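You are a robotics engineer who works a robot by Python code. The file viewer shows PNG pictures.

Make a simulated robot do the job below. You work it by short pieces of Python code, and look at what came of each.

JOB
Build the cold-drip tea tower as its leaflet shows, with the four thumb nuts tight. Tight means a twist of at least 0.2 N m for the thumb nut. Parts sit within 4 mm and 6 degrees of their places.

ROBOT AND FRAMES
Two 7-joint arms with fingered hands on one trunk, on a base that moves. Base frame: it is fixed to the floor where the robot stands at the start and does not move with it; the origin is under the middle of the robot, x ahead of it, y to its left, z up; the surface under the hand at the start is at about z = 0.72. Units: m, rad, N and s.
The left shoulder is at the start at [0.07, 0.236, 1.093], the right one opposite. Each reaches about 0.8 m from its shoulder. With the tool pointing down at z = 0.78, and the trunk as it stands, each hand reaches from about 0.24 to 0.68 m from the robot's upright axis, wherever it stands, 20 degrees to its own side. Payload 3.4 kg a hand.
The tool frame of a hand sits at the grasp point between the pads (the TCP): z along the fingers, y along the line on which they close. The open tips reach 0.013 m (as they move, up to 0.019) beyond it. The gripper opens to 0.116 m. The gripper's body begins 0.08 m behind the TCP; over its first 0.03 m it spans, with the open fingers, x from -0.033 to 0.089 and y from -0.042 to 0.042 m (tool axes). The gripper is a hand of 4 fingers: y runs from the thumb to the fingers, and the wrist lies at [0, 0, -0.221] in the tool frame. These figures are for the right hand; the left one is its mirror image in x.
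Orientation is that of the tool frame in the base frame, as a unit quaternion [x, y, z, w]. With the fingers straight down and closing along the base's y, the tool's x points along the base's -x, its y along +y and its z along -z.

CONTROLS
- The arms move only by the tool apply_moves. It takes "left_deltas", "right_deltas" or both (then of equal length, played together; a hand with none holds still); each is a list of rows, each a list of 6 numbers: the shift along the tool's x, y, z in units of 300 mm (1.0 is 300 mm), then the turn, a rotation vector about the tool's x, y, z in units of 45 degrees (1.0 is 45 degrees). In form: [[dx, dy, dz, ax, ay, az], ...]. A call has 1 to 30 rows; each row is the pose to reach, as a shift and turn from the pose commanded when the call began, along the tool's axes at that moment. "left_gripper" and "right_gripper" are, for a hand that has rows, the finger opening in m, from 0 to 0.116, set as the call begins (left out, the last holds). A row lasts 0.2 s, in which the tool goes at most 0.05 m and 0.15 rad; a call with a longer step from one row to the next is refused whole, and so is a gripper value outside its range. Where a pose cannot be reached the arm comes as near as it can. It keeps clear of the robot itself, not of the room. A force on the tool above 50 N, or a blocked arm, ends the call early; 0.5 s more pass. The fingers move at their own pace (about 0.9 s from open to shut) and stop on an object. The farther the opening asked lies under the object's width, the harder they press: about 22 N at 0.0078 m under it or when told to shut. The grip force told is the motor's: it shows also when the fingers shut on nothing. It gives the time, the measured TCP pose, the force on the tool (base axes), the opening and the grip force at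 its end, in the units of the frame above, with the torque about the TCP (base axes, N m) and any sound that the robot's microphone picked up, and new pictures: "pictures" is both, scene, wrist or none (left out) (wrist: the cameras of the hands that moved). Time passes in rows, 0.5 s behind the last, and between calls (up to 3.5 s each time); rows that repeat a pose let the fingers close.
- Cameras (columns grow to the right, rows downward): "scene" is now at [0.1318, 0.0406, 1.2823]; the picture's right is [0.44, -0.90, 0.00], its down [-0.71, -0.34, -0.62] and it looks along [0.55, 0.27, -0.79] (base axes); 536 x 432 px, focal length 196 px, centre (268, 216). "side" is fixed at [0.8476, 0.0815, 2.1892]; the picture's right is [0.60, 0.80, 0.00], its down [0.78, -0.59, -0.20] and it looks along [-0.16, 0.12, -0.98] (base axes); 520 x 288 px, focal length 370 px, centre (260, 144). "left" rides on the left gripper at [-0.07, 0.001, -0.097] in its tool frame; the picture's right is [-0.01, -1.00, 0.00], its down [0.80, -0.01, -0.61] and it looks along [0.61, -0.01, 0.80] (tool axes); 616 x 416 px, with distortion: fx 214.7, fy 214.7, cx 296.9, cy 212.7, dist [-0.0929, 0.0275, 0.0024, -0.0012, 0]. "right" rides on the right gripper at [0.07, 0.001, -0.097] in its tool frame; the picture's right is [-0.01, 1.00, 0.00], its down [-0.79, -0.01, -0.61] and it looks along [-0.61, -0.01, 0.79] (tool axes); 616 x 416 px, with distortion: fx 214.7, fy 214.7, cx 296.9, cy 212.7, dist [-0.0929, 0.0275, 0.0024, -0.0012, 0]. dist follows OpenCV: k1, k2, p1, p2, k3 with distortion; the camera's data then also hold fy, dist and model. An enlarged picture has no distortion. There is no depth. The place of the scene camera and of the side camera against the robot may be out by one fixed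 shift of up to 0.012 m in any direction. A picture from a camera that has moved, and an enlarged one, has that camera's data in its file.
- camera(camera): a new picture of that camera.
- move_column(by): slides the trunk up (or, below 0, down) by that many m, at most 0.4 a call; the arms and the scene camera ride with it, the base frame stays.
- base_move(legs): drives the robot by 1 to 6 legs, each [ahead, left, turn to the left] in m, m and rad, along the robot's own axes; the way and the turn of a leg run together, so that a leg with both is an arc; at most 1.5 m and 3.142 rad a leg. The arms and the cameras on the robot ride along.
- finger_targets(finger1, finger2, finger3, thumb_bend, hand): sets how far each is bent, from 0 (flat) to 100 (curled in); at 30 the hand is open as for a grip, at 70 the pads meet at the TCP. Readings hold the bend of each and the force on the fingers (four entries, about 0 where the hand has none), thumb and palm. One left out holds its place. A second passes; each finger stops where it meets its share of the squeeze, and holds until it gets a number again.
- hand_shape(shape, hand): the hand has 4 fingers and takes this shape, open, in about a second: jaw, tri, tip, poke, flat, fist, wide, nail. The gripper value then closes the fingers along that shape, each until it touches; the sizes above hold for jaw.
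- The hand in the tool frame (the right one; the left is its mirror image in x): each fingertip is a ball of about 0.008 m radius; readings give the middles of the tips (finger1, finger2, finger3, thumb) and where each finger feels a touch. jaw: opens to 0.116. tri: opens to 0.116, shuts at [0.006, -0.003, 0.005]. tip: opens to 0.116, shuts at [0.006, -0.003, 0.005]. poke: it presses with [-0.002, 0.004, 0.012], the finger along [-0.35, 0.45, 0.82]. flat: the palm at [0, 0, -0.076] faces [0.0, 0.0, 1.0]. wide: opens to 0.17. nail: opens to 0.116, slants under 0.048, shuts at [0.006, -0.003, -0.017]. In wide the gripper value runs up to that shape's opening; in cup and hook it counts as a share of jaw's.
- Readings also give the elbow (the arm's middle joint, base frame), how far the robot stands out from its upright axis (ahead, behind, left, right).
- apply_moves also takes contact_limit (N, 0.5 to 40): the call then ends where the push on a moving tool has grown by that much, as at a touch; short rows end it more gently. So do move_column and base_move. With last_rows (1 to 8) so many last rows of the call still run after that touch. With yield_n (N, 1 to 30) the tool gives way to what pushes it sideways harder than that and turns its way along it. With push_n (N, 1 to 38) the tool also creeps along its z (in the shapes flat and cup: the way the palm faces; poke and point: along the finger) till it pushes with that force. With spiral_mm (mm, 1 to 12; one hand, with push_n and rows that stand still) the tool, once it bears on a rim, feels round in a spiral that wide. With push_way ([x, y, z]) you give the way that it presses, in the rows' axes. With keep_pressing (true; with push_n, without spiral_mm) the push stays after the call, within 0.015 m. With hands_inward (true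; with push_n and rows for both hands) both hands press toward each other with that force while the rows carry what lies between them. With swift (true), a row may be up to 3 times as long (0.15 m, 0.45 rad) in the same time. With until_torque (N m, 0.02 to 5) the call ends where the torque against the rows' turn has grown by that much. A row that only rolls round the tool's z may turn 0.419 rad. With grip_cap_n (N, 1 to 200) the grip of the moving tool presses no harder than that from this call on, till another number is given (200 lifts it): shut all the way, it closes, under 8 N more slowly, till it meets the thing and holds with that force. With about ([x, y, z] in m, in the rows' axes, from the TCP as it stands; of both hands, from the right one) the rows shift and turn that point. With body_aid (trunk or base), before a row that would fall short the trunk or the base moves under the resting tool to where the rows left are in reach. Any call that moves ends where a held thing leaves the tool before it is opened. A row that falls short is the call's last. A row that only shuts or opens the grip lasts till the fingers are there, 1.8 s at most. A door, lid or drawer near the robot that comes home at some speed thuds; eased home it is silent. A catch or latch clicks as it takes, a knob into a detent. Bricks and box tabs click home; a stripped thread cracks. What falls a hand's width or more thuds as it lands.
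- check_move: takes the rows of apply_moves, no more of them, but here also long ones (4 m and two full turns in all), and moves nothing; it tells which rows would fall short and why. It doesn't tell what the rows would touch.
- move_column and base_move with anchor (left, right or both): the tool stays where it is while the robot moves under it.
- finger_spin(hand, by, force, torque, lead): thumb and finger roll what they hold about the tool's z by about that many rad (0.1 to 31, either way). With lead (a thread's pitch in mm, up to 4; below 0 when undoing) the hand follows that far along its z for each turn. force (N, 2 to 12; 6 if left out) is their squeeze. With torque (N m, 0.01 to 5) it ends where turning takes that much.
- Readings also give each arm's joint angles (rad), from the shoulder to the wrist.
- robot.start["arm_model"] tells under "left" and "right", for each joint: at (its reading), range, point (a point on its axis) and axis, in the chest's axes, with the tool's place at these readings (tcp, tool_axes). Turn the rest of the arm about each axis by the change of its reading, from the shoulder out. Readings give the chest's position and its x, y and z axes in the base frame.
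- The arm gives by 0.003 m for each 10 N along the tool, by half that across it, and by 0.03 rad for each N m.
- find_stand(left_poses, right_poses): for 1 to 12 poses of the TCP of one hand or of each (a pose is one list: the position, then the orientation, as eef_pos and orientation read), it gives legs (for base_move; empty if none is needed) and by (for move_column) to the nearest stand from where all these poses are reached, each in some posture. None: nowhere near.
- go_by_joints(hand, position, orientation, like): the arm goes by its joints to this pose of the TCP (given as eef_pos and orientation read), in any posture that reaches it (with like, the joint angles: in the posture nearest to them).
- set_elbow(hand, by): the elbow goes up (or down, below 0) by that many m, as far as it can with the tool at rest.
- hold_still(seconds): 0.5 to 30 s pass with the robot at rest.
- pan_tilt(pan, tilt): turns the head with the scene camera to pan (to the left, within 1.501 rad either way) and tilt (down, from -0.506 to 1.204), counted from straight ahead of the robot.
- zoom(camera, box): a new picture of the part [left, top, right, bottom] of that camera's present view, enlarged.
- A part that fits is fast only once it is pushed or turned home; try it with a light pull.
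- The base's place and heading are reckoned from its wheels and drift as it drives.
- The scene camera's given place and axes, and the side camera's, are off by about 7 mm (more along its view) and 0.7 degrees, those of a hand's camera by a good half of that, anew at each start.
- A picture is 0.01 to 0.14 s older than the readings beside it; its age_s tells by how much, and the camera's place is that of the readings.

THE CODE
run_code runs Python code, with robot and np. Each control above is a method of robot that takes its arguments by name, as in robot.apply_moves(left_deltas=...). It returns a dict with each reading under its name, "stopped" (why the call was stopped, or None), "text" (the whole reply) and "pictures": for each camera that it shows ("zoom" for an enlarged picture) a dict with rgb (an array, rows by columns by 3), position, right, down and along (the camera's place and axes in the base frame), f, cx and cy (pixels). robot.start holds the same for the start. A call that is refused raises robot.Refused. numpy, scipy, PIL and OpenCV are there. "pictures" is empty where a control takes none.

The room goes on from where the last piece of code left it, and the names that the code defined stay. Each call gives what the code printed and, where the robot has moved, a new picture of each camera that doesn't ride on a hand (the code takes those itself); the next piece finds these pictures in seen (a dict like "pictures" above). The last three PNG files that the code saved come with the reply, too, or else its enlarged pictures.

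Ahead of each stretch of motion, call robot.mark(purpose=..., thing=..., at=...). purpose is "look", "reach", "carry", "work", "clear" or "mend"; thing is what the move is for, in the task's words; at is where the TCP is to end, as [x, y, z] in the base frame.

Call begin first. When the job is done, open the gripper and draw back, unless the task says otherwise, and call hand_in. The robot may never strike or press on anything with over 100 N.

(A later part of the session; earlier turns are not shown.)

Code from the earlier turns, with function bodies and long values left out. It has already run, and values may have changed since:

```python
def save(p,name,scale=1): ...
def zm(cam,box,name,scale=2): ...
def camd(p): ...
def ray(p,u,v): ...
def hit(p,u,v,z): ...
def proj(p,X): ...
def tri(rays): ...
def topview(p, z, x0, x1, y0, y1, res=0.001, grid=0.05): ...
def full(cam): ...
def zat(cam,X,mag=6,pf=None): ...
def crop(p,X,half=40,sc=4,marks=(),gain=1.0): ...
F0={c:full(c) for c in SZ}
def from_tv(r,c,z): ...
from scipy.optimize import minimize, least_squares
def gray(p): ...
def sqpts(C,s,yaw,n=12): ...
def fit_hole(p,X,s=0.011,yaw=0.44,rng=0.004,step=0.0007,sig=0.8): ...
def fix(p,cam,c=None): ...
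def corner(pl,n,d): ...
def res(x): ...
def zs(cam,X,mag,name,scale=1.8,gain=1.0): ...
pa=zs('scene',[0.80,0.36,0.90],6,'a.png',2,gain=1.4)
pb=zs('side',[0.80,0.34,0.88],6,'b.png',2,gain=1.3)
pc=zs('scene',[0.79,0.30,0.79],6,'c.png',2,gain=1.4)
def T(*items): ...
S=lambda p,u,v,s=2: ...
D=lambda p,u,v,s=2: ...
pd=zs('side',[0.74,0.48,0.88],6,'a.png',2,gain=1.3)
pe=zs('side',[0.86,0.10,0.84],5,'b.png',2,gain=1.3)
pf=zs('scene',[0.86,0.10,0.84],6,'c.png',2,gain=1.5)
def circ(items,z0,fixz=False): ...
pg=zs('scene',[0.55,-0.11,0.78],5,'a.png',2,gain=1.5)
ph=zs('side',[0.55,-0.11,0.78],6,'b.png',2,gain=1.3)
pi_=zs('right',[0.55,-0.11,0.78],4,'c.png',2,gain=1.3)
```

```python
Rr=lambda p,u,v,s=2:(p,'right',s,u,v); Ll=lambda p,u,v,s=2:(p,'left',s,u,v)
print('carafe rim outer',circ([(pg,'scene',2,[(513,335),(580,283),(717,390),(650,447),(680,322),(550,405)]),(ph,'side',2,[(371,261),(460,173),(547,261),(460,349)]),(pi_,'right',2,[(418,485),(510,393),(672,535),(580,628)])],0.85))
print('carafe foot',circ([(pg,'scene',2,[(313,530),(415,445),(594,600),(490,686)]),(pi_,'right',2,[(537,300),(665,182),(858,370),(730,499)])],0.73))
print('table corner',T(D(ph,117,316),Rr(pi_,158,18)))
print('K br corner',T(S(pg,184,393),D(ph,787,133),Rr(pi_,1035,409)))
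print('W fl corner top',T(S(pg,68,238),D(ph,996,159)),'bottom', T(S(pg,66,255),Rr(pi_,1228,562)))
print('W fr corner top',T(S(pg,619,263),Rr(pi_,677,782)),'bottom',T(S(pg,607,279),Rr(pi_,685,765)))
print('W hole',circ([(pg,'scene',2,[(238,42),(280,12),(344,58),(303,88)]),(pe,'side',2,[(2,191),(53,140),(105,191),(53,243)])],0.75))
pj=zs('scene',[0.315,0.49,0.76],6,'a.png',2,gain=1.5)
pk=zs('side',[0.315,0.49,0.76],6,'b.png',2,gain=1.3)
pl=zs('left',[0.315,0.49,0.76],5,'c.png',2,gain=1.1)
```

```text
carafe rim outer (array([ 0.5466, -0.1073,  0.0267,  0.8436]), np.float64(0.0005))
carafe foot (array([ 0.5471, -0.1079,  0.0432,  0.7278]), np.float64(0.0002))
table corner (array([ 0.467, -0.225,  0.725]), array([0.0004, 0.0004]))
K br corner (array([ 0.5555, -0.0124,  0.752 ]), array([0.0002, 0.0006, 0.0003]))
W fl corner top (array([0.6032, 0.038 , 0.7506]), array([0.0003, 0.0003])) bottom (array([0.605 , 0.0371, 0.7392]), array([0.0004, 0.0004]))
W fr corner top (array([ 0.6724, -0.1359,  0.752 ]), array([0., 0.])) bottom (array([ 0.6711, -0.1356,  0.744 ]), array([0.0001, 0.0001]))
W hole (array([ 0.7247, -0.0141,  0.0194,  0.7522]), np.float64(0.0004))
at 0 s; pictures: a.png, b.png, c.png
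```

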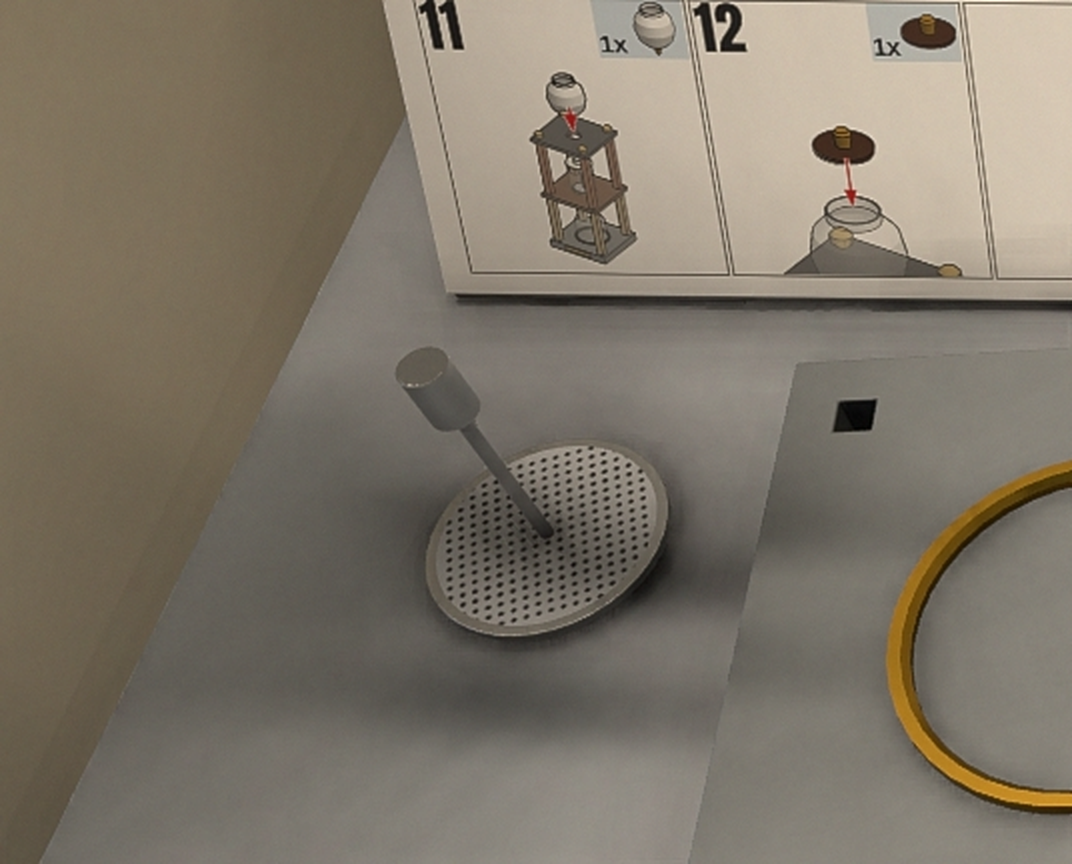

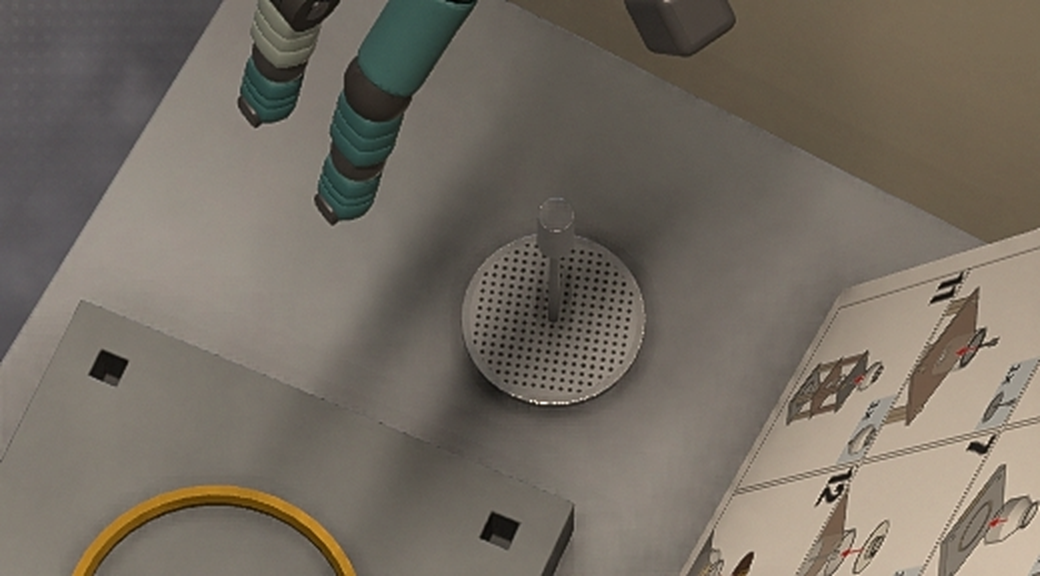

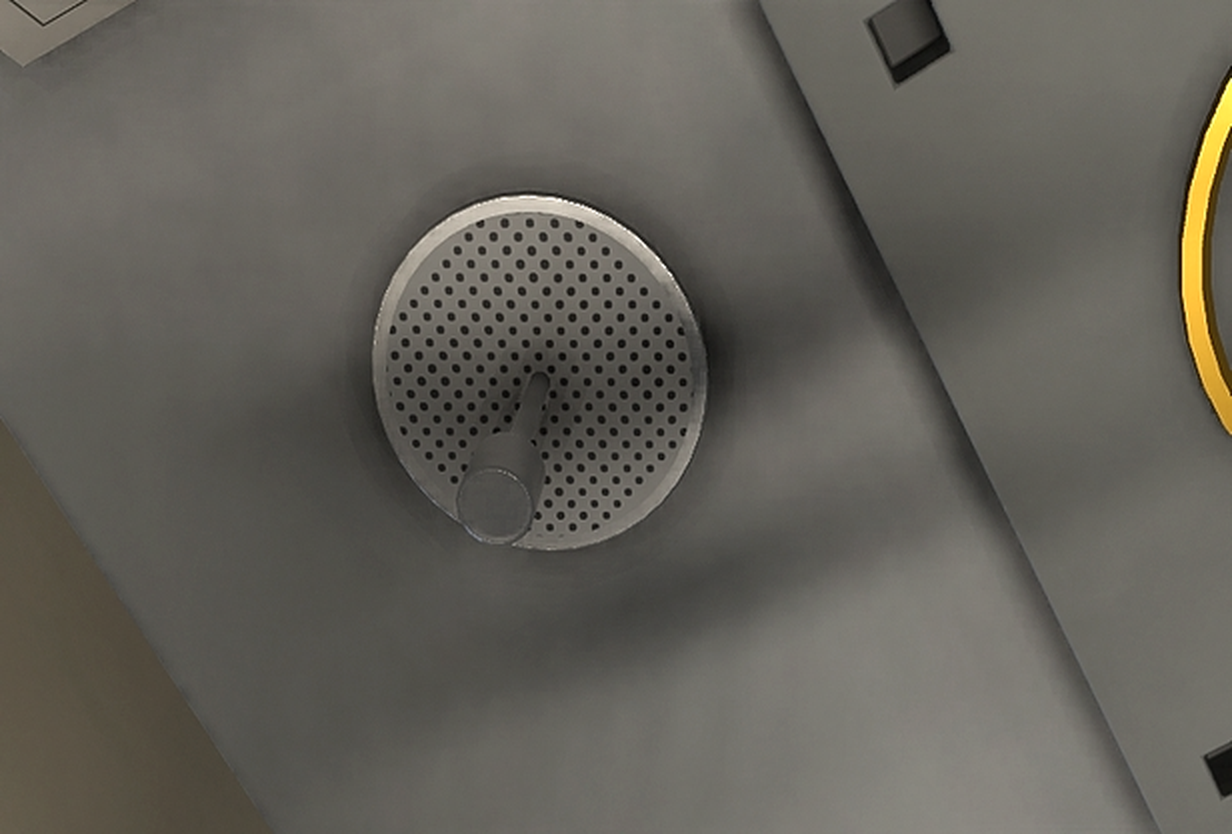

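```python
print('strainer knob top',T(S(pj,422,367),D(pk,556,215),Ll(pl,494,506)))
print('knob',circ([(pl,'left',2,[(457,502),(492,468),(531,510),(497,544)])],0.81,True))
print('strainer stem foot',T(S(pj,546,533),D(pk,553,318),Ll(pl,540,381)))
print('disc',circ([(pl,'left',2,[(373,355),(528,194),(707,385),(555,550)])],0.729,True))
print('leaflet BL',T(S(pj,448,291),Ll(pl,22,66)))
pm=zs('scene',[0.64,0.17,0.74],6,'a.png',2,gain=1.2)
pn=zs('side',[0.64,0.17,0.74],5,'b.png',2,gain=1.0)
po=zs('right',[0.64,0.17,0.74],5,'c.png',2,gain=1.0)
```

```text
strainer knob top (array([0.3162, 0.5052, 0.8092]), array([0.    , 0.0002, 0.0002]))
knob (array([0.3161, 0.5052, 0.006 , 0.81  ]), np.float64(0.0))
strainer stem foot (array([0.3162, 0.5051, 0.7298]), array([0.0004, 0.0003, 0.0001]))
disc (array([0.3161, 0.5049, 0.0324, 0.729 ]), np.float64(0.0))
leaflet BL (array([0.3692, 0.5927, 0.7309]), array([0.0003, 0.0003]))
at 0 s; pictures: a.png, b.png, c.png
```

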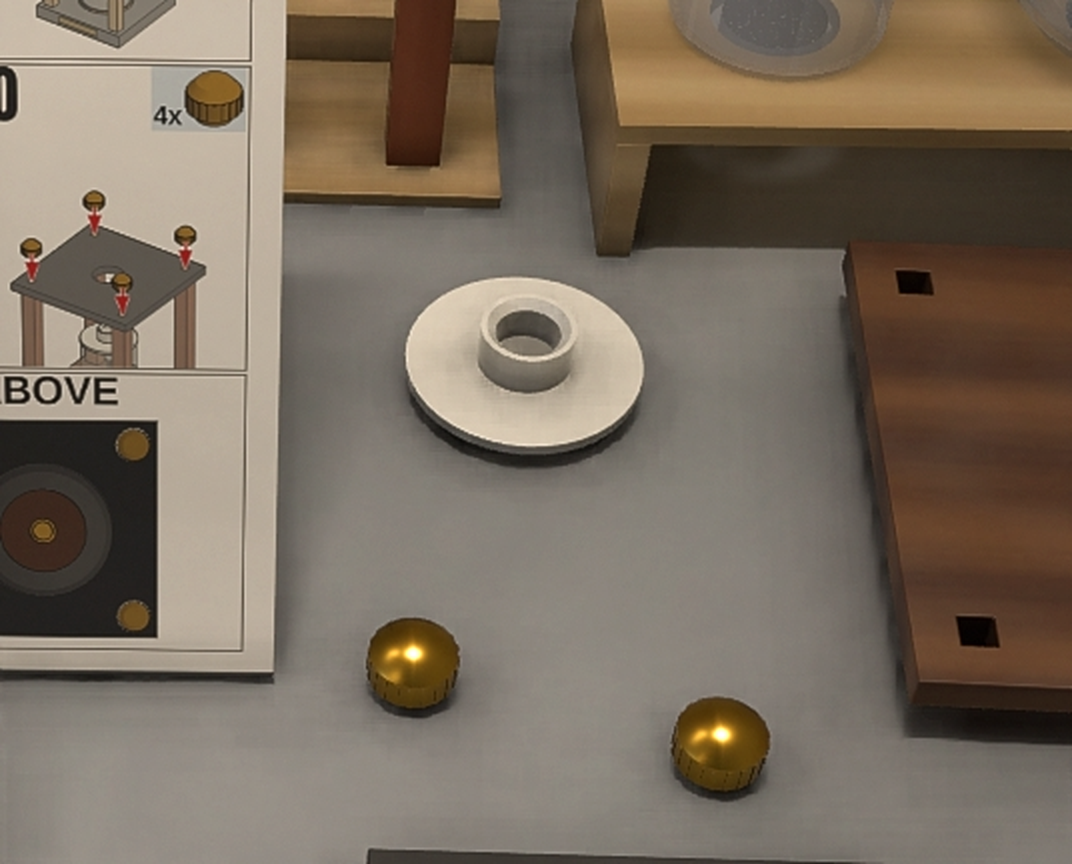

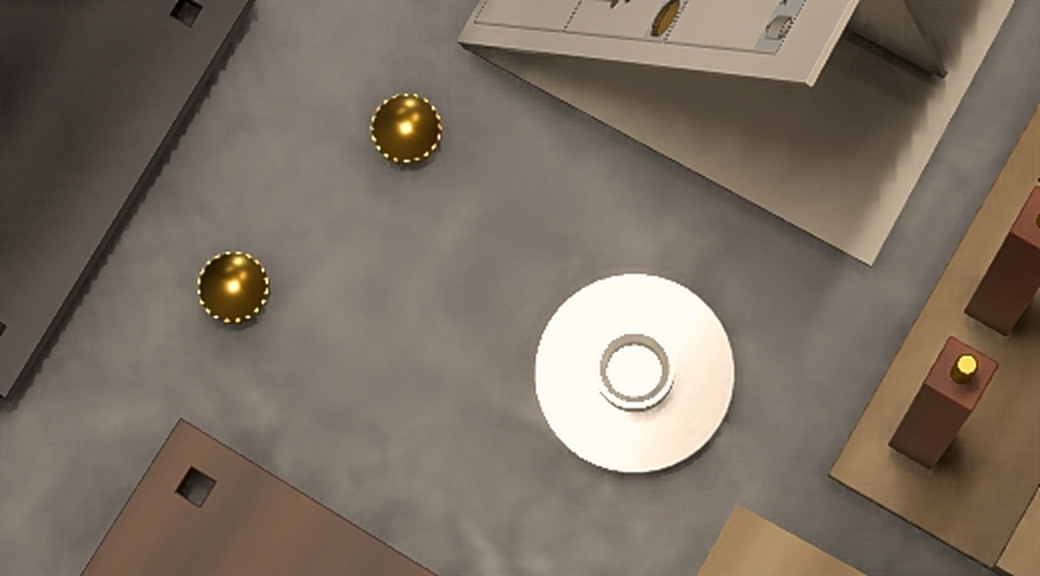

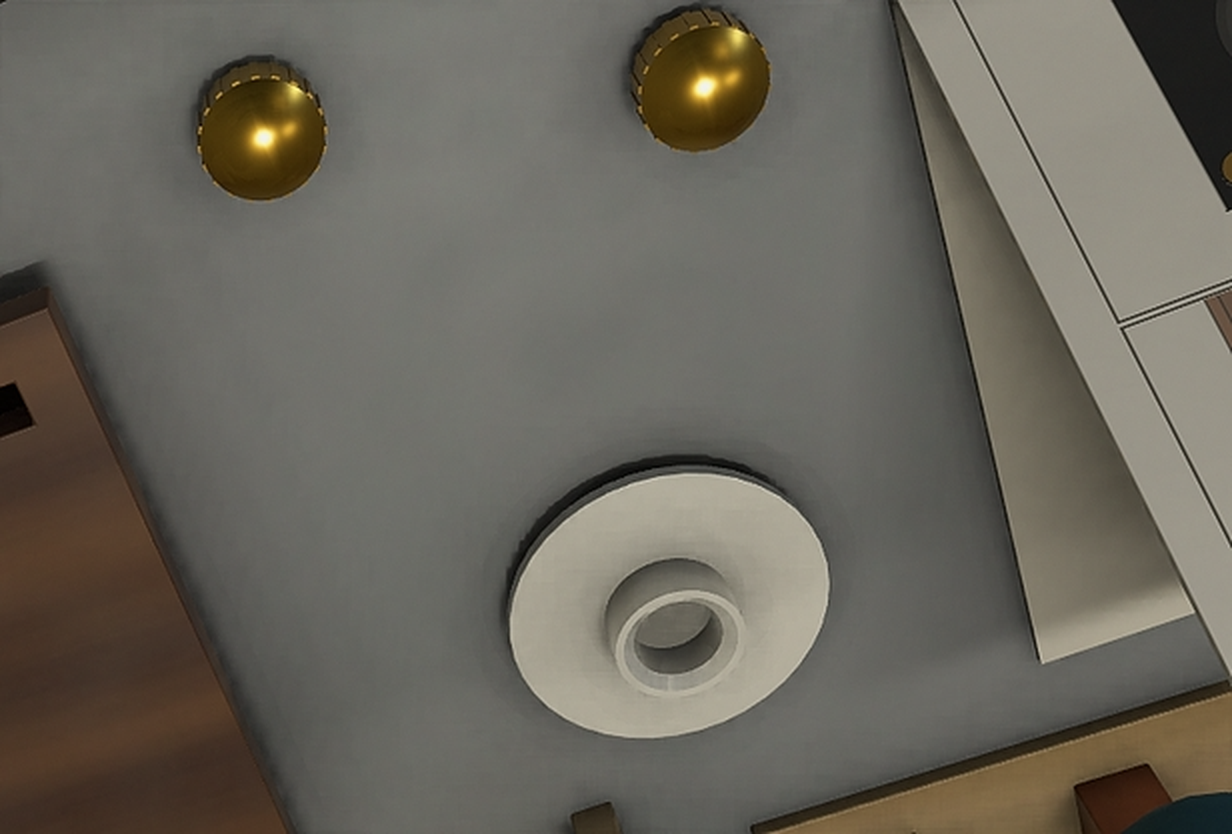

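```python
print('white disc',circ([(pm,'scene',2,[(405,356),(524,277),(644,362),(525,447)]),(pn,'side',2,[(535,373),(634,273),(735,373),(634,472)]),(po,'right',2,[(510,625),(690,472),(829,580),(640,738)])],0.735))
print('white collar top',circ([(pm,'scene',2,[(480,328),(528,295),(577,330),(528,362)]),(po,'right',2,[(615,650),(690,590),(746,635),(670,697)])],0.75))
print('nutA',circ([(pn,'side',2,[(370,128),(406,92),(443,128),(406,164)]),(po,'right',2,[(640,100),(712,22),(771,75),(697,152)])],0.736))
print('nutB',circ([(pn,'side',2,[(197,287),(233,251),(270,287),(233,323)]),(po,'right',2,[(198,143),(265,76),(328,133),(260,201)])],0.736))
print('leaflet TR',T(S(pa,616,456),D(pn,810,84)),'BR',T(S(pm,274,670),D(pn,459,41)), 'foot back',T(D(pn,872,265),Rr(po,1041,663)))
print('nutD',circ([(pd,'side',2,[(437,241),(480,199),(523,241),(480,282)])],0.738,True))
pq=zs('side',[0.55,0.62,0.8],3,'a.png',2,gain=1.2)
pr=zs('scene',[0.45,0.62,0.95],2,'b.png',2,gain=1.3)
pt=zs('scene',[0.6,-0.1,0.8],1.5,'c.png',2,gain=1.3)
```

```text
white disc (array([0.693 , 0.1917, 0.0397, 0.7354]), np.float64(0.0002))
white collar top (array([0.6942, 0.192 , 0.0159, 0.7486]), np.float64(0.0002))
nutA (array([0.5597, 0.1774, 0.0142, 0.7384]), np.float64(0.0006))
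nutB (array([0.5705, 0.0844, 0.0141, 0.7386]), np.float64(0.0005))
leaflet TR (array([0.6779, 0.2776, 0.9861]), array([0.0004, 0.0004])) BR (array([0.542 , 0.2155, 0.7302]), array([0.0005, 0.0005])) foot back (array([0.7146, 0.2941, 0.7268]), array([0.0002, 0.0002]))
nutD (array([0.7046, 0.5289, 0.0145, 0.738 ]), np.float64(0.0))
at 0 s; pictures: a.png, b.png, c.png
```

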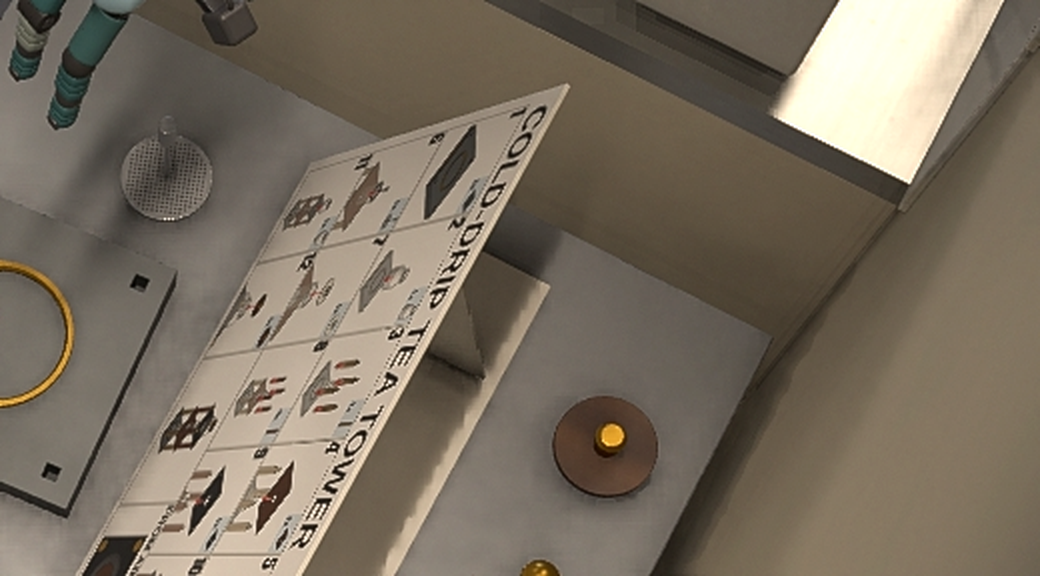

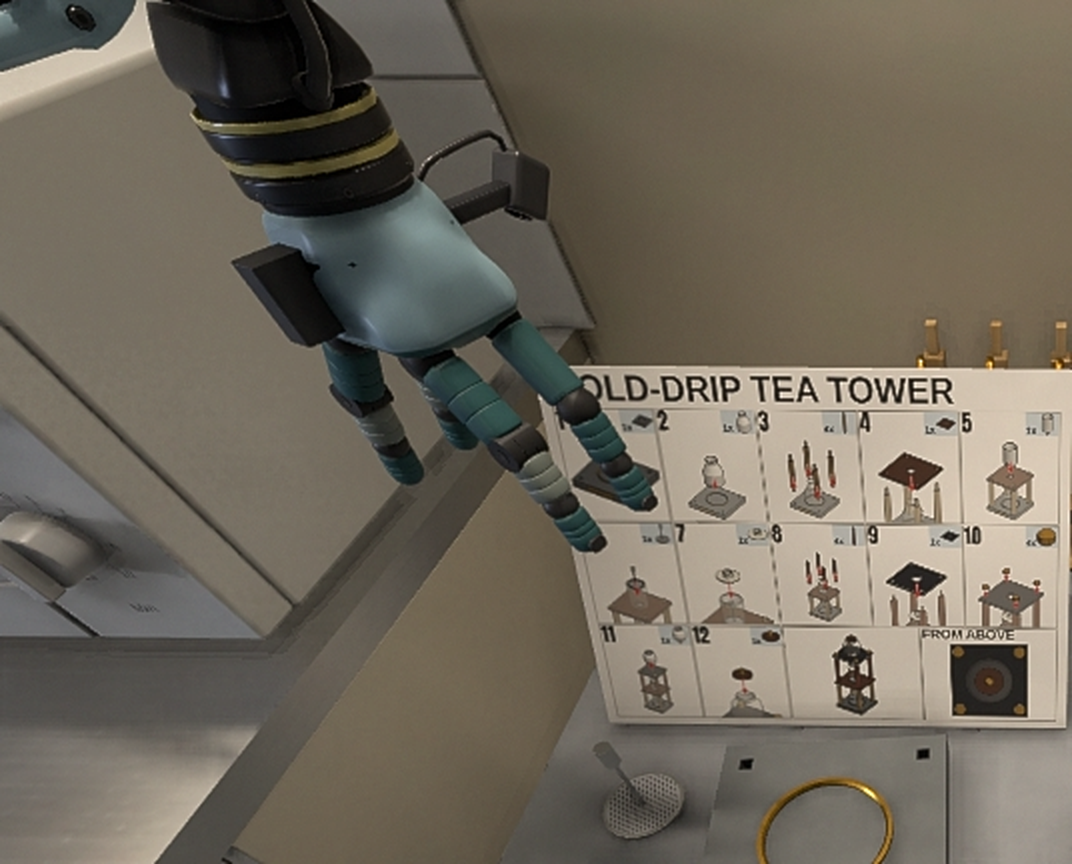

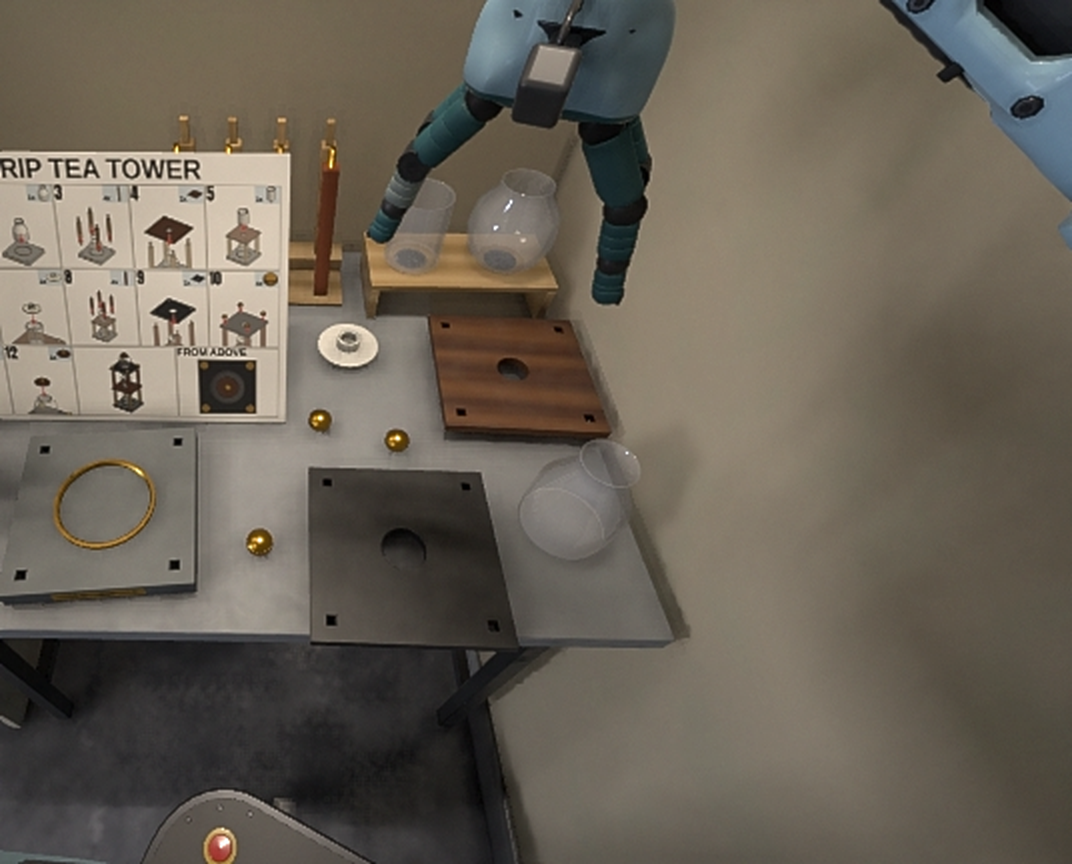

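```python
ZT=0.725
fs=lambda p:fix(p,'side'); fc=lambda p:fix(p,'scene')
print('table BL',hit(fs(pq),769/2,337/2,ZT),'left edge',hit(fs(pq),135/2,14/2,ZT))
print('table front',hit(fc(pt),100/2,632/2,ZT),hit(fc(pt),672/2,638/2,ZT),'back edge',hit(fs(pe),935/2,28/2,ZT),hit(fs(pe),670/2,540/2,ZT))
print('leaflet TL',hit(fs(pq),570/2,84/2,0.986))
print('counter back corner',T(D(pq,907,183),S(pr,582,335)),T(D(pq,902,210),S(pr,597,362)))
print('microwave corner',T(D(pq,795,75),S(pr,590,328)))
print('brown lid',circ([(pq,'side',2,[(553,446),(605,396),(658,446),(605,497)])],0.737,True), circ([(pq,'side',2,[(596,436),(611,421),(626,436),(611,451)])],0.757,True))
# wall corner
fr=fix(F0['right'],'right')
for uv in [(514,548),(505,700)]:
    o,d=ray(fr,uv[0]/1.8,uv[1]/1.8); print('right cam',o,d/np.linalg.norm(d[:2]))
for uv in [(962,110),(885,305)]:
    o,d=ray(fc(pf),uv[0]/2,uv[1]/2); print('scene',o,d/np.linalg.norm(d[:2]))
pu=zs('side',[0.95,-0.05,0.8],2.5,'a.png',2,gain=1.2)
pv=zs('side',[0.2,-0.3,0.3],2.0,'b.png',2,gain=1.4)
pw=zs('side',[0.66,0.62,0.74],6,'c.png',2,gain=1.4)
```

```text
table BL [0.6631 0.7708 0.725 ] left edge [0.2006 0.564  0.725 ]
table front [0.239 0.273 0.725] [ 0.4671 -0.2226  0.725 ] back edge [0.8793 0.299  0.725 ] [0.9714 0.0965 0.725 ]
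leaflet TL [0.5057 0.6566 0.986 ]
counter back corner (array([0.6625, 0.8159, 0.9084]), array([0.003, 0.003])) (array([0.6692, 0.8206, 0.8758]), array([0.0023, 0.0023]))
microwave corner (array([0.5979, 0.7474, 0.9682]), array([0.031, 0.031]))
brown lid (array([0.658 , 0.6245, 0.0361, 0.737 ]), np.float64(0.0001)) (array([0.6572, 0.6246, 0.0104, 0.757 ]), np.float64(0.0002))
right cam [0.4088 0.0539 1.1742] [ 0.998  -0.0634 -0.5582]
right cam [0.4088 0.0539 1.1742] [ 0.9978 -0.0667 -0.2098]
scene [0.141  0.0489 1.2963] [ 0.999  -0.0441 -0.4418]
scene [0.141  0.0489 1.2963] [ 0.999  -0.0457 -0.5209]
at 0 s; pictures: a.png, b.png, c.png
```

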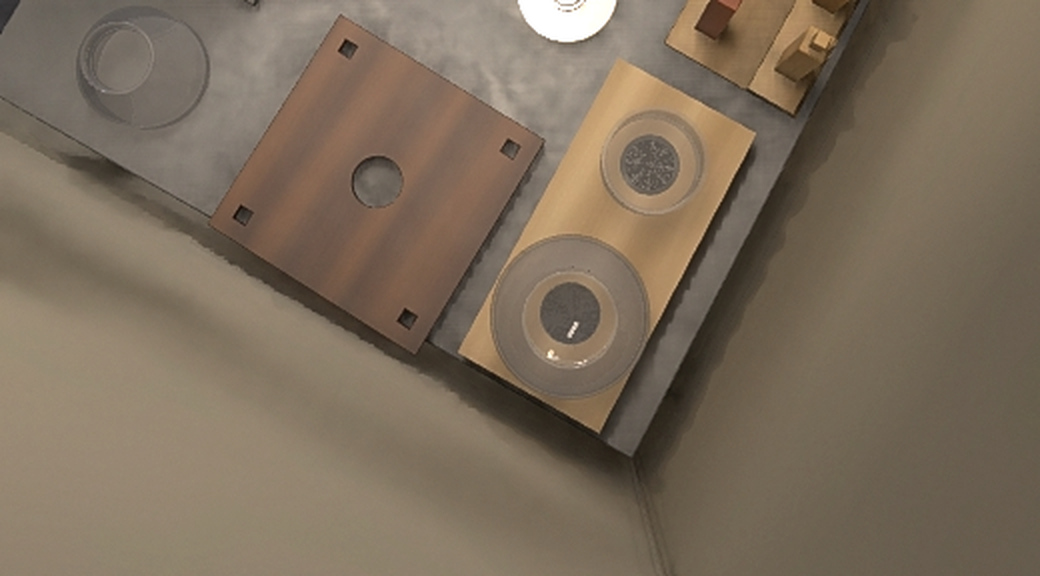

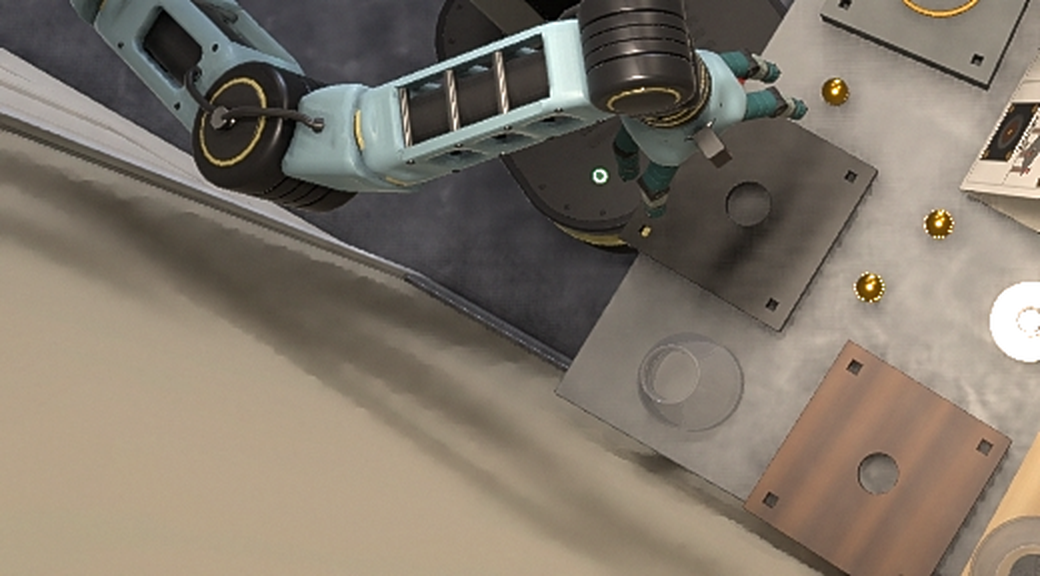

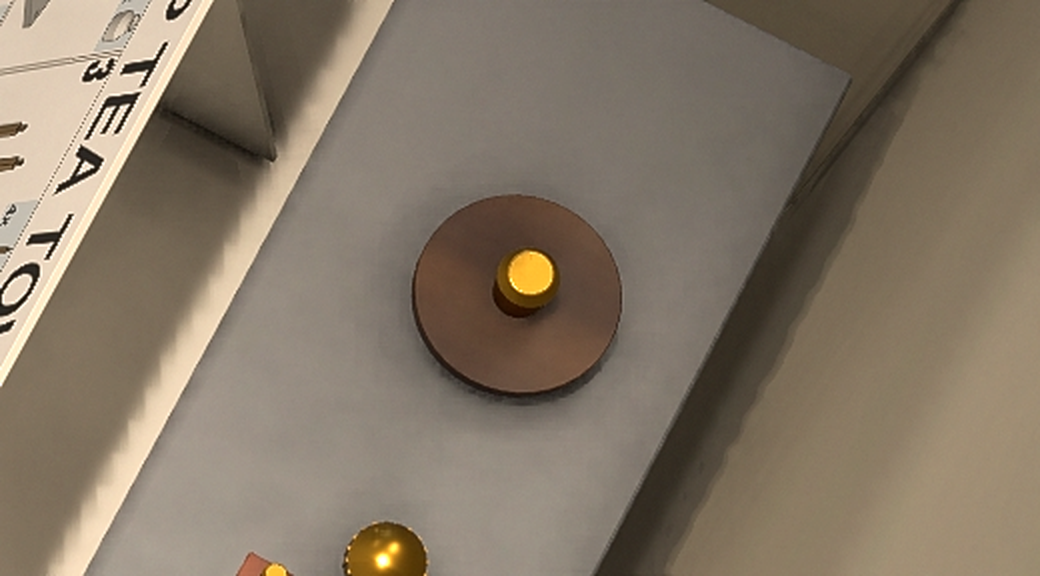

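```python
TH=0.43
def tb(X):
    X=np.asarray(X,float); c,s=np.cos(TH),np.sin(TH); return np.stack([X[...,0]*c+X[...,1]*s,-X[...,0]*s+X[...,1]*c,X[...,2]],-1)
def bt(X):
    X=np.asarray(X,float); c,s=np.cos(TH),np.sin(TH); return np.stack([X[...,0]*c-X[...,1]*s,X[...,0]*s+X[...,1]*c,X[...,2]],-1)
for uv in [(265,640),(590,328),(0,637)]: print('mw',tb(hit(fc(pr),uv[0]/2,uv[1]/2,0.92)))
for uv in [(582,335),(230,862),(140,862)]: print('counter',tb(hit(fc(pr),uv[0]/2,uv[1]/2,0.908)))
def hitb(p,u,v,b):
    o,d=ray(p,u,v);o=tb(o);d=tb(d);return o+d*(b-o[1])/d[1]
print('mw top',hitb(fc(pr),0,55,0.5),hitb(fc(pr),70,20,0.5),hitb(fc(pr),0,163,0.5),hitb(fc(pr),145,303,0.5),hitb(fc(pr),225,0,0.5))
p1=robot.zoom(camera='side',box=[0,0,260,160])['pictures']['zoom']; save(p1,'a.png',2.2)
p2=robot.zoom(camera='side',box=[230,0,450,110])['pictures']['zoom']; save(p2,'b.png',2.2)
r=robot.check_move(right_deltas=[[-0.3,-0.5,0.5,0,0,0]])
print(r)
print(robot.find_stand(right_poses=[[0.55,-0.1,0.83,0,1,0,0]]))
```

```text
mw [0.5035 0.5031 0.92  ]
mw [0.9309 0.4443 0.92  ]
mw [0.5042 0.68   0.92  ]
counter [0.9411 0.4617 0.908 ]
counter [0.3477 0.4349 0.908 ]
counter [0.3471 0.4843 0.908 ]
mw top [0.6139 0.5    1.1764] [0.7168 0.5    1.1822] [0.5314 0.5    1.1115] [0.5313 0.5    0.9242] [1.0374 0.5    1.1447]
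{'stopped': None, 'text': 'every row is in reach\nright fingertips at the last pose, as now bent (base frame): [[0.541, -0.032, 0.932], [0.579, -0.032, 0.932], [0.579, -0.164, 0.932], [0.541, -0.164, 0.932]]', 'every row is in reach': '', 'right fingertips at the last pose, as now bent (base frame)': [[0.541, -0.032, 0.932], [0.579, -0.032, 0.932], [0.579, -0.164, 0.932], [0.541, -0.164, 0.932]], 'pictures': {}}
{'stopped': None, 'text': 'legs: [[0.075, 0.0, 0.0]]\nby: 0.0', 'legs': [[0.075, 0.0, 0.0]], 'by': 0.0, 'pictures': {}}
at 0 s; pictures: scene, side, a.png, b.png
```

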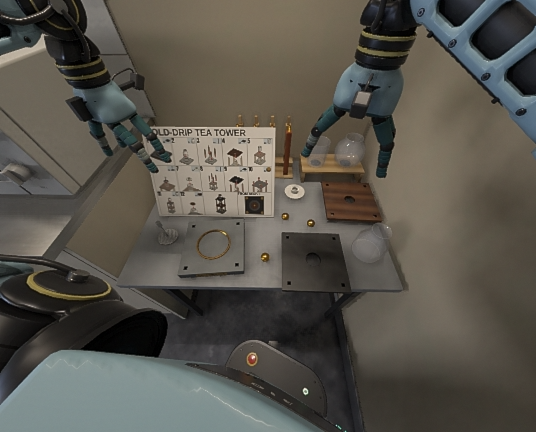

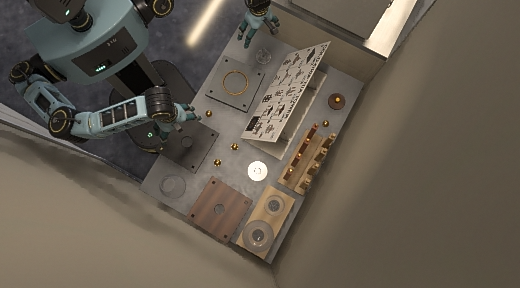

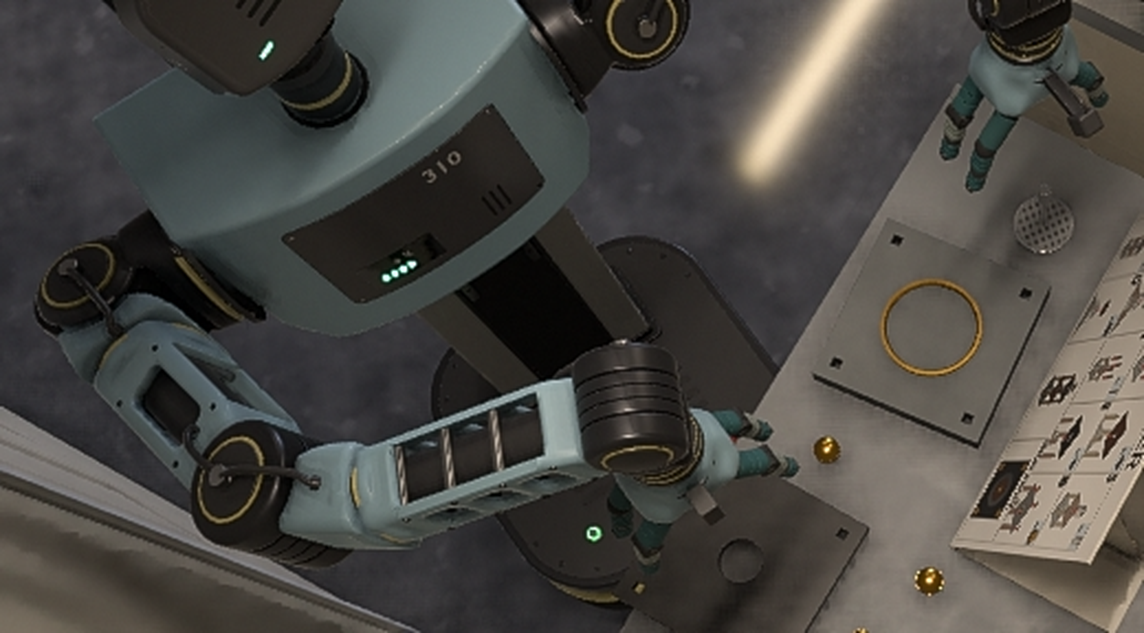

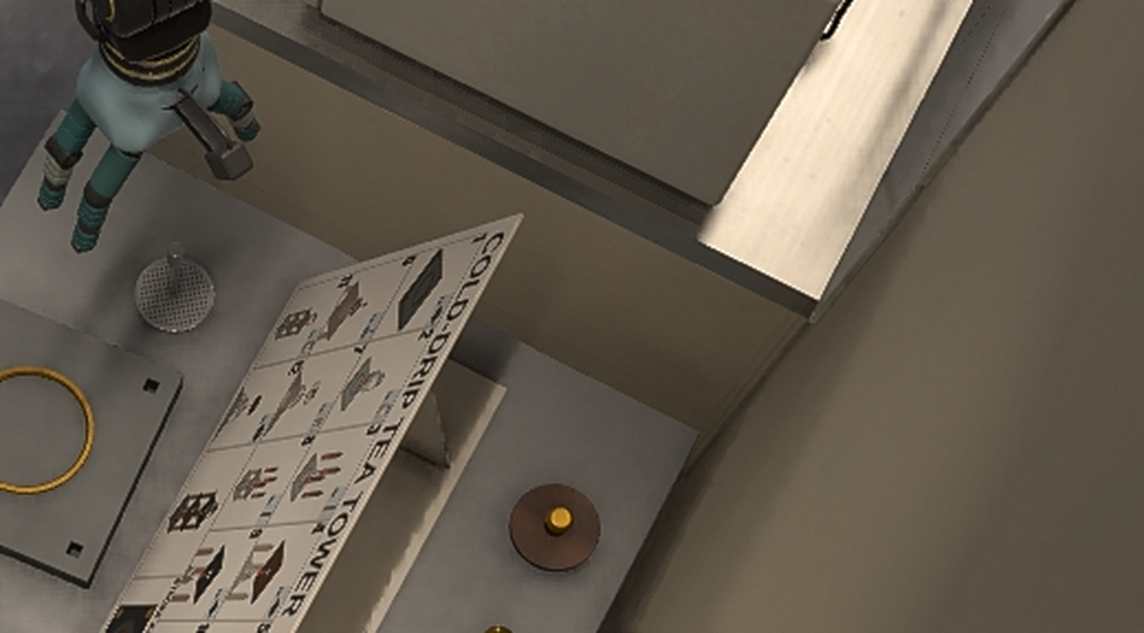

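```python
print('panel corner',T((F0['left'],'left',1.8,958,553),(p1,'side',2.2,545,180)),T((F0['left'],'left',1.8,958,553),(p1,'side',2.2,497,103)))
print('base front',[hit(fs(p1),u/2.2,v/2.2,0.2).round(3) for u,v in [(600,585),(520,520),(432,390),(640,237),(775,370)]])
AM=robot.start['arm_model']
ARM={}
for h in ['left','right']:
    m=AM[h]; ax=np.array(m['axis']); ax/=np.linalg.norm(ax,axis=1)[:,None]
    R0=np.array(m['tool_axes']).T; U,_,Vt=np.linalg.svd(R0)
    ARM[h]=dict(q0=np.array(m['at']),rng=np.array(m['range']),pt=np.array(m['point']),ax=ax,tcp=np.array(m['tcp']),R0=U@Vt)
def rodr(a,t):
    K=np.array([[0,-a[2],a[1]],[a[2],0,-a[0]],[-a[1],a[0],0]]); return np.eye(3)+np.sin(t)*K+(1-np.cos(t))*K@K
def fk(h,q):
    A=ARM[h]; R=np.eye(3); t=np.zeros(3); P=[];AX=[]
    for i in range(7):
        P.append(R@A['pt'][i]+t); AX.append(R@A['ax'][i])
        Ri=rodr(A['ax'][i],q[i]-A['q0'][i]); t=t+R@(A['pt'][i]-Ri@A['pt'][i]); R=R@Ri
    return R@A['tcp']+t,R@A['R0'],np.array(P),np.array(AX)
for h in ARM:
    p,R,P,AX=fk(h,np.zeros(7)); print(h,p,'\n',R,'\n',P,'\n',AX)
```

```text
panel corner (array([0.1194, 0.1013, 0.9972]), array([0.0019, 0.0019])) (array([0.0761, 0.0935, 1.0064]), array([0.0362, 0.0362]))
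base front [array([ 0.183, -0.157,  0.2  ]), array([ 0.038, -0.196,  0.2  ]), array([-0.197, -0.192,  0.2  ]), array([-0.214,  0.175,  0.2  ]), array([0.071, 0.216, 0.2  ])]
left [ 0.0694  0.2356 -0.7976] 
 [[ 0.      1.      0.0023]
 [ 1.     -0.      0.0018]
 [ 0.0018  0.0023 -1.    ]] 
 [[ 0.0676  0.1672  0.0005]
 [ 0.0676  0.2341  0.0007]
 [ 0.0678  0.2342 -0.0814]
 [ 0.0969  0.2346 -0.2727]
 [ 0.0684  0.2348 -0.3698]
 [ 0.0689  0.2352 -0.5762]
 [ 0.069   0.2352 -0.6312]] 
 [[ 0.     -1.     -0.0018]
 [ 1.     -0.      0.0023]
 [-0.0022 -0.0017  1.    ]
 [-0.0001 -1.     -0.0018]
 [-0.0022 -0.0017  1.    ]
 [-0.0001 -1.     -0.0018]
 [-0.0023 -0.0018  1.    ]]
right [ 0.0694 -0.2366 -0.7986] 
 [[ 0.      1.      0.0021]
 [ 1.     -0.      0.0018]
 [ 0.0018  0.0021 -1.    ]] 
 [[ 0.0676 -0.1712 -0.0001]
 [ 0.0676 -0.2381 -0.0002]
 [ 0.0678 -0.2379 -0.0822]
 [ 0.0969 -0.2376 -0.2736]
 [ 0.0685 -0.2375 -0.3709]
 [ 0.069  -0.2371 -0.5772]
 [ 0.069  -0.237  -0.6322]] 
 [[ 0.     -1.     -0.0018]
 [-1.     -0.     -0.0023]
 [ 0.0023  0.0018 -1.    ]
 [-0.     -1.     -0.0018]
 [ 0.0022  0.0018 -1.    ]
 [ 0.     -1.     -0.0017]
 [ 0.0021  0.0018 -1.    ]]
at 0 s; pictures: none, as the robot has not moved
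```

```python
open('kin.py','w').write('''
import numpy as np
from scipy.spatial.transform import Rotation as Rot
RNG=np.array([[-1.15192, 2.96706], [-0.40143, 2.56563], [-2.56563, 2.56563], [0.03491, 2.51327], [-2.86234, 2.86234], [-2.00713, 2.00713], [-3.00197, 3.00197]])
U=np.array([0.0287,0,-0.2734]); F=np.array([-0.0287,0,-0.3035]); LT=0.2214
R0=np.array([[0,1,0],[1,0,0],[0,0,-1.]])
def Rx(t): c,s=np.cos(t),np.sin(t); return np.array([[1,0,0],[0,c,-s],[0,s,c]])
def Ry(t): c,s=np.cos(t),np.sin(t); return np.array([[c,0,s],[0,1,0],[-s,0,c]])
def Rz(t): c,s=np.cos(t),np.sin(t); return np.array([[c,-s,0],[s,c,0],[0,0,1]])
def sgn(h): return 1 if h=='left' else -1
def shoulder(h): return np.array([0.0694,0.236*sgn(h)+0.0009,0.0])
def fkc(h,q):
    s=sgn(h); S=shoulder(h)
    R1=Ry(-q[0]);R2=R1@Rx(s*q[1]);R3=R2@Rz(s*q[2]);E=S+R3@U;R4=R3@Ry(-q[3]);W=E+R4@F
    R5=R4@Rz(s*q[4]);R6=R5@Ry(-q[5]);R7=R6@Rz(q[6]);R=R7@R0;P=W+R[:,2]*LT
    ax=np.array([[0,-1,0],s*R1[:,0],s*R2[:,2],-R3[:,1],s*R4[:,2],-R5[:,1],R6[:,2]])
    pt=np.array([S,S,S,E,W,W,W])
    J=np.vstack([np.cross(ax,P-pt).T,ax.T])
    return P,R,S,E,W,J
LU=np.linalg.norm(U);LF=np.linalg.norm(F);OFF=np.arctan2(0.0287,0.2734)+np.arctan2(0.0287,0.3035)
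wrap=lambda a:(a+np.pi)%(2*np.pi)-np.pi
def ikc(h,P,R,n=36):
    s=sgn(h);S=shoulder(h);W=P-R[:,2]*LT;D=W-S;d=np.linalg.norm(D)
    c=(d*d-LU*LU-LF*LF)/(2*LU*LF)
    if abs(c)>1: return np.zeros((0,7)),np.zeros((0,3)),W
    q4=np.arccos(c)+OFF
    if q4>RNG[3,1]: return np.zeros((0,7)),np.zeros((0,3)),W
    W0=U+Ry(-q4)@F; a=W0/np.linalg.norm(W0);b=D/d
    v=np.cross(a,b);Ra=Rot.from_rotvec(v/(np.linalg.norm(v)+1e-12)*np.arctan2(np.linalg.norm(v),a@b)).as_matrix()
    ph=np.linspace(0,2*np.pi,n,endpoint=False)
    Rs=Rot.from_rotvec(ph[:,None]*b).as_matrix()@Ra
    e=Rot.from_matrix(Rs).as_euler('YXZ')
    Rw=np.transpose(Rs@Ry(-q4),(0,2,1))@R@R0.T
    w=Rot.from_matrix(Rw).as_euler('ZYZ')
    E=S+Rs@U
    Q=[];EE=[]
    for e_ in(e,np.c_[e[:,0]+np.pi,np.pi-e[:,1],e[:,2]+np.pi]):
        for w_ in(w,np.c_[w[:,0]+np.pi,-w[:,1],w[:,2]+np.pi]):
            q=wrap(np.c_[-e_[:,0],s*e_[:,1],s*e_[:,2],np.full(n,q4),s*w_[:,0],-w_[:,1],w_[:,2]])
            ok=np.all((q>=RNG[:,0])&(q<=RNG[:,1]),1); Q.append(q[ok]);EE.append(E[ok])
    return np.vstack(Q),np.vstack(EE),W
def margin(Q): return np.minimum(Q-RNG[:,0],RNG[:,1]-Q).min(-1)
def sdbox(P,c,hs,R=None):
    D=P-np.asarray(c)
    if R is not None: D=D@R
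    q=np.abs(D)-np.asarray(hs)
    return np.linalg.norm(np.maximum(q,0),axis=-1)+np.minimum(q.max(-1),0)
''')
import importlib,sys,warnings; warnings.filterwarnings('ignore')
sys.path.insert(0,'.')
import kin; importlib.reload(kin); from kin import *
for h in ['left','right']:
    q=np.array(robot.start[h+'_joint angles']); P,R,S_,E,W,J=fkc(h,q); print(P+[0,-0.0015,1.0932],robot.start[h+'_eef_pos'],E+[0,-0.0015,1.0932],robot.start[h+'_elbow'])
    Q,EE,W=ikc(h,P,R,360); print(Q[np.argmin(np.abs(Q-q).sum(1))],q)
def bx(a0,a1,b0,b1,z0,z1): return ([(a0+a1)/2,(b0+b1)/2,(z0+z1)/2],[(a1-a0)/2,(b1-b0)/2,(z1-z0)/2],None)
ENV={'backwall':bx(0.95,1.5,-1,2,0,3),'rightwall':bx(-2,2,-1,-0.426,0,3),'counter':bx(0.3,0.95,0.44,1.5,0,0.91),'microwave':bx(0.49,0.88,0.48,1.0,0.9,1.2),
 'table':bx(0.331,0.924,-0.399,0.424,0.69,0.725),
 'leaflet':([0.657,0.178,0.858],[0.003,0.21,0.149],Ry(np.arctan2(0.15,0.256))),
 'stand':bx(0.77,0.89,-0.40,-0.145,0.72,0.784),'globe':bx(0.774,0.886,-0.385,-0.273,0.78,0.90),'chamber':bx(0.793,0.867,-0.243,-0.169,0.78,0.883),
 'dark':bx(0.813,0.836,-0.092,0.112,0.73,0.946),'light':bx(0.882,0.905,-0.094,0.11,0.73,0.944),'carafe':bx(0.406,0.498,-0.371,-0.279,0.72,0.845)}
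def tower(top): return ([0.456,0.160,(0.72+top)/2],[0.093,0.093,(top-0.72)/2],Rz(0.083))
def env_d(P,env):
    return np.stack([sdbox(P,*v) for v in env.values()],-1)
def toolR(az,tilt,roll=0):
    # hand points down, tilted by tilt toward azimuth az; roll 0: tool x faces back (-az)
    return Rz(az)@Ry(-tilt)@np.diag([-1.,1,-1])@Rz(roll)
def armpts(S_,E,W):
    t=np.linspace(0,1,6)[:,None]; E=np.atleast_2d(E)[:,None,:]
    return np.concatenate([S_+(E-S_)*t,E+(W-E)*t],1)
ARAD=np.r_[[0.06,0.05,0.05,0.05,0.05,0.058],[0.058,0.048,0.045,0.045,0.045,0.055]]
def evalpose(h,st,zc,P,R,env,n=36):
    Rb=Rz(st[2]); o=np.array([st[0],st[1],zc])
    Q,E,W=ikc(h,Rb.T@(np.asarray(P)-o),Rb.T@R,n)
    if len(Q)==0: return -1,None,None
    A=armpts(shoulder(h),E,W)
    dself=np.minimum((sdbox(A[:,3:],[0.005,0,-0.045],[0.13,0.165,0.125])-ARAD[3:]).min(1),(np.linalg.norm(A-[0.05,0,0.24],axis=-1)-0.11-ARAD).min(1))
    Hn=W+np.linspace(0,0.2,4)[:,None]*(Rb.T@R)[:,2]
    dself=np.minimum(dself,(sdbox(Hn,[0.005,0,-0.045],[0.13,0.165,0.125])-0.05).min())
    de=(env_d(A@Rb.T+o,env).min(-1)-ARAD).min(1)
    reach=0.58-np.linalg.norm(W-shoulder(h))
    sc=np.minimum.reduce([de,dself+0.02,margin(Q)*0.25,np.full(len(Q),reach*3)])
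    i=np.argmax(sc); return sc[i],Q[i],Rb@E[i]+o
def chestclear(st,zc,env):
    g=np.array([[x,y,z] for x,y in [(0.135,0),(0.13,0.08),(0.13,-0.08),(0.115,0.165),(0.115,-0.165),(0.13,0.236),(0.13,-0.236),(0.07,0.3),(0.07,-0.3),(-0.12,.17),(-0.12,-.17)] for z in((-0.17,-0.05,0.08) if abs(y)<0.2 else (-0.05,0.05))])
    return env_d(g@Rz(st[2]).T+[st[0],st[1],zc],env).min()
```

```text
[0.3425 0.4571 1.0464] [0.3457, 0.4603, 1.0449] [0.0415 0.4772 1.221 ] [0.0432, 0.4791, 1.2193]
[ 0.428   2.0858 -0.213   1.857  -1.049   1.6715 -1.4242] [ 0.431  2.079 -0.211  1.857 -1.054  1.677 -1.421]
[0.4685 0.0513 1.0876] [0.4714, 0.0534, 1.0855] [ 0.3236 -0.1875  1.1857] [0.3225, -0.1883, 1.1848]
[ 1.8907 -0.0788 -1.2646  0.974  -1.4491  1.9725  2.6985] [ 1.887 -0.08  -1.258  0.974 -1.456  1.976  2.698]
at 0 s; pictures: none, as the robot has not moved
```

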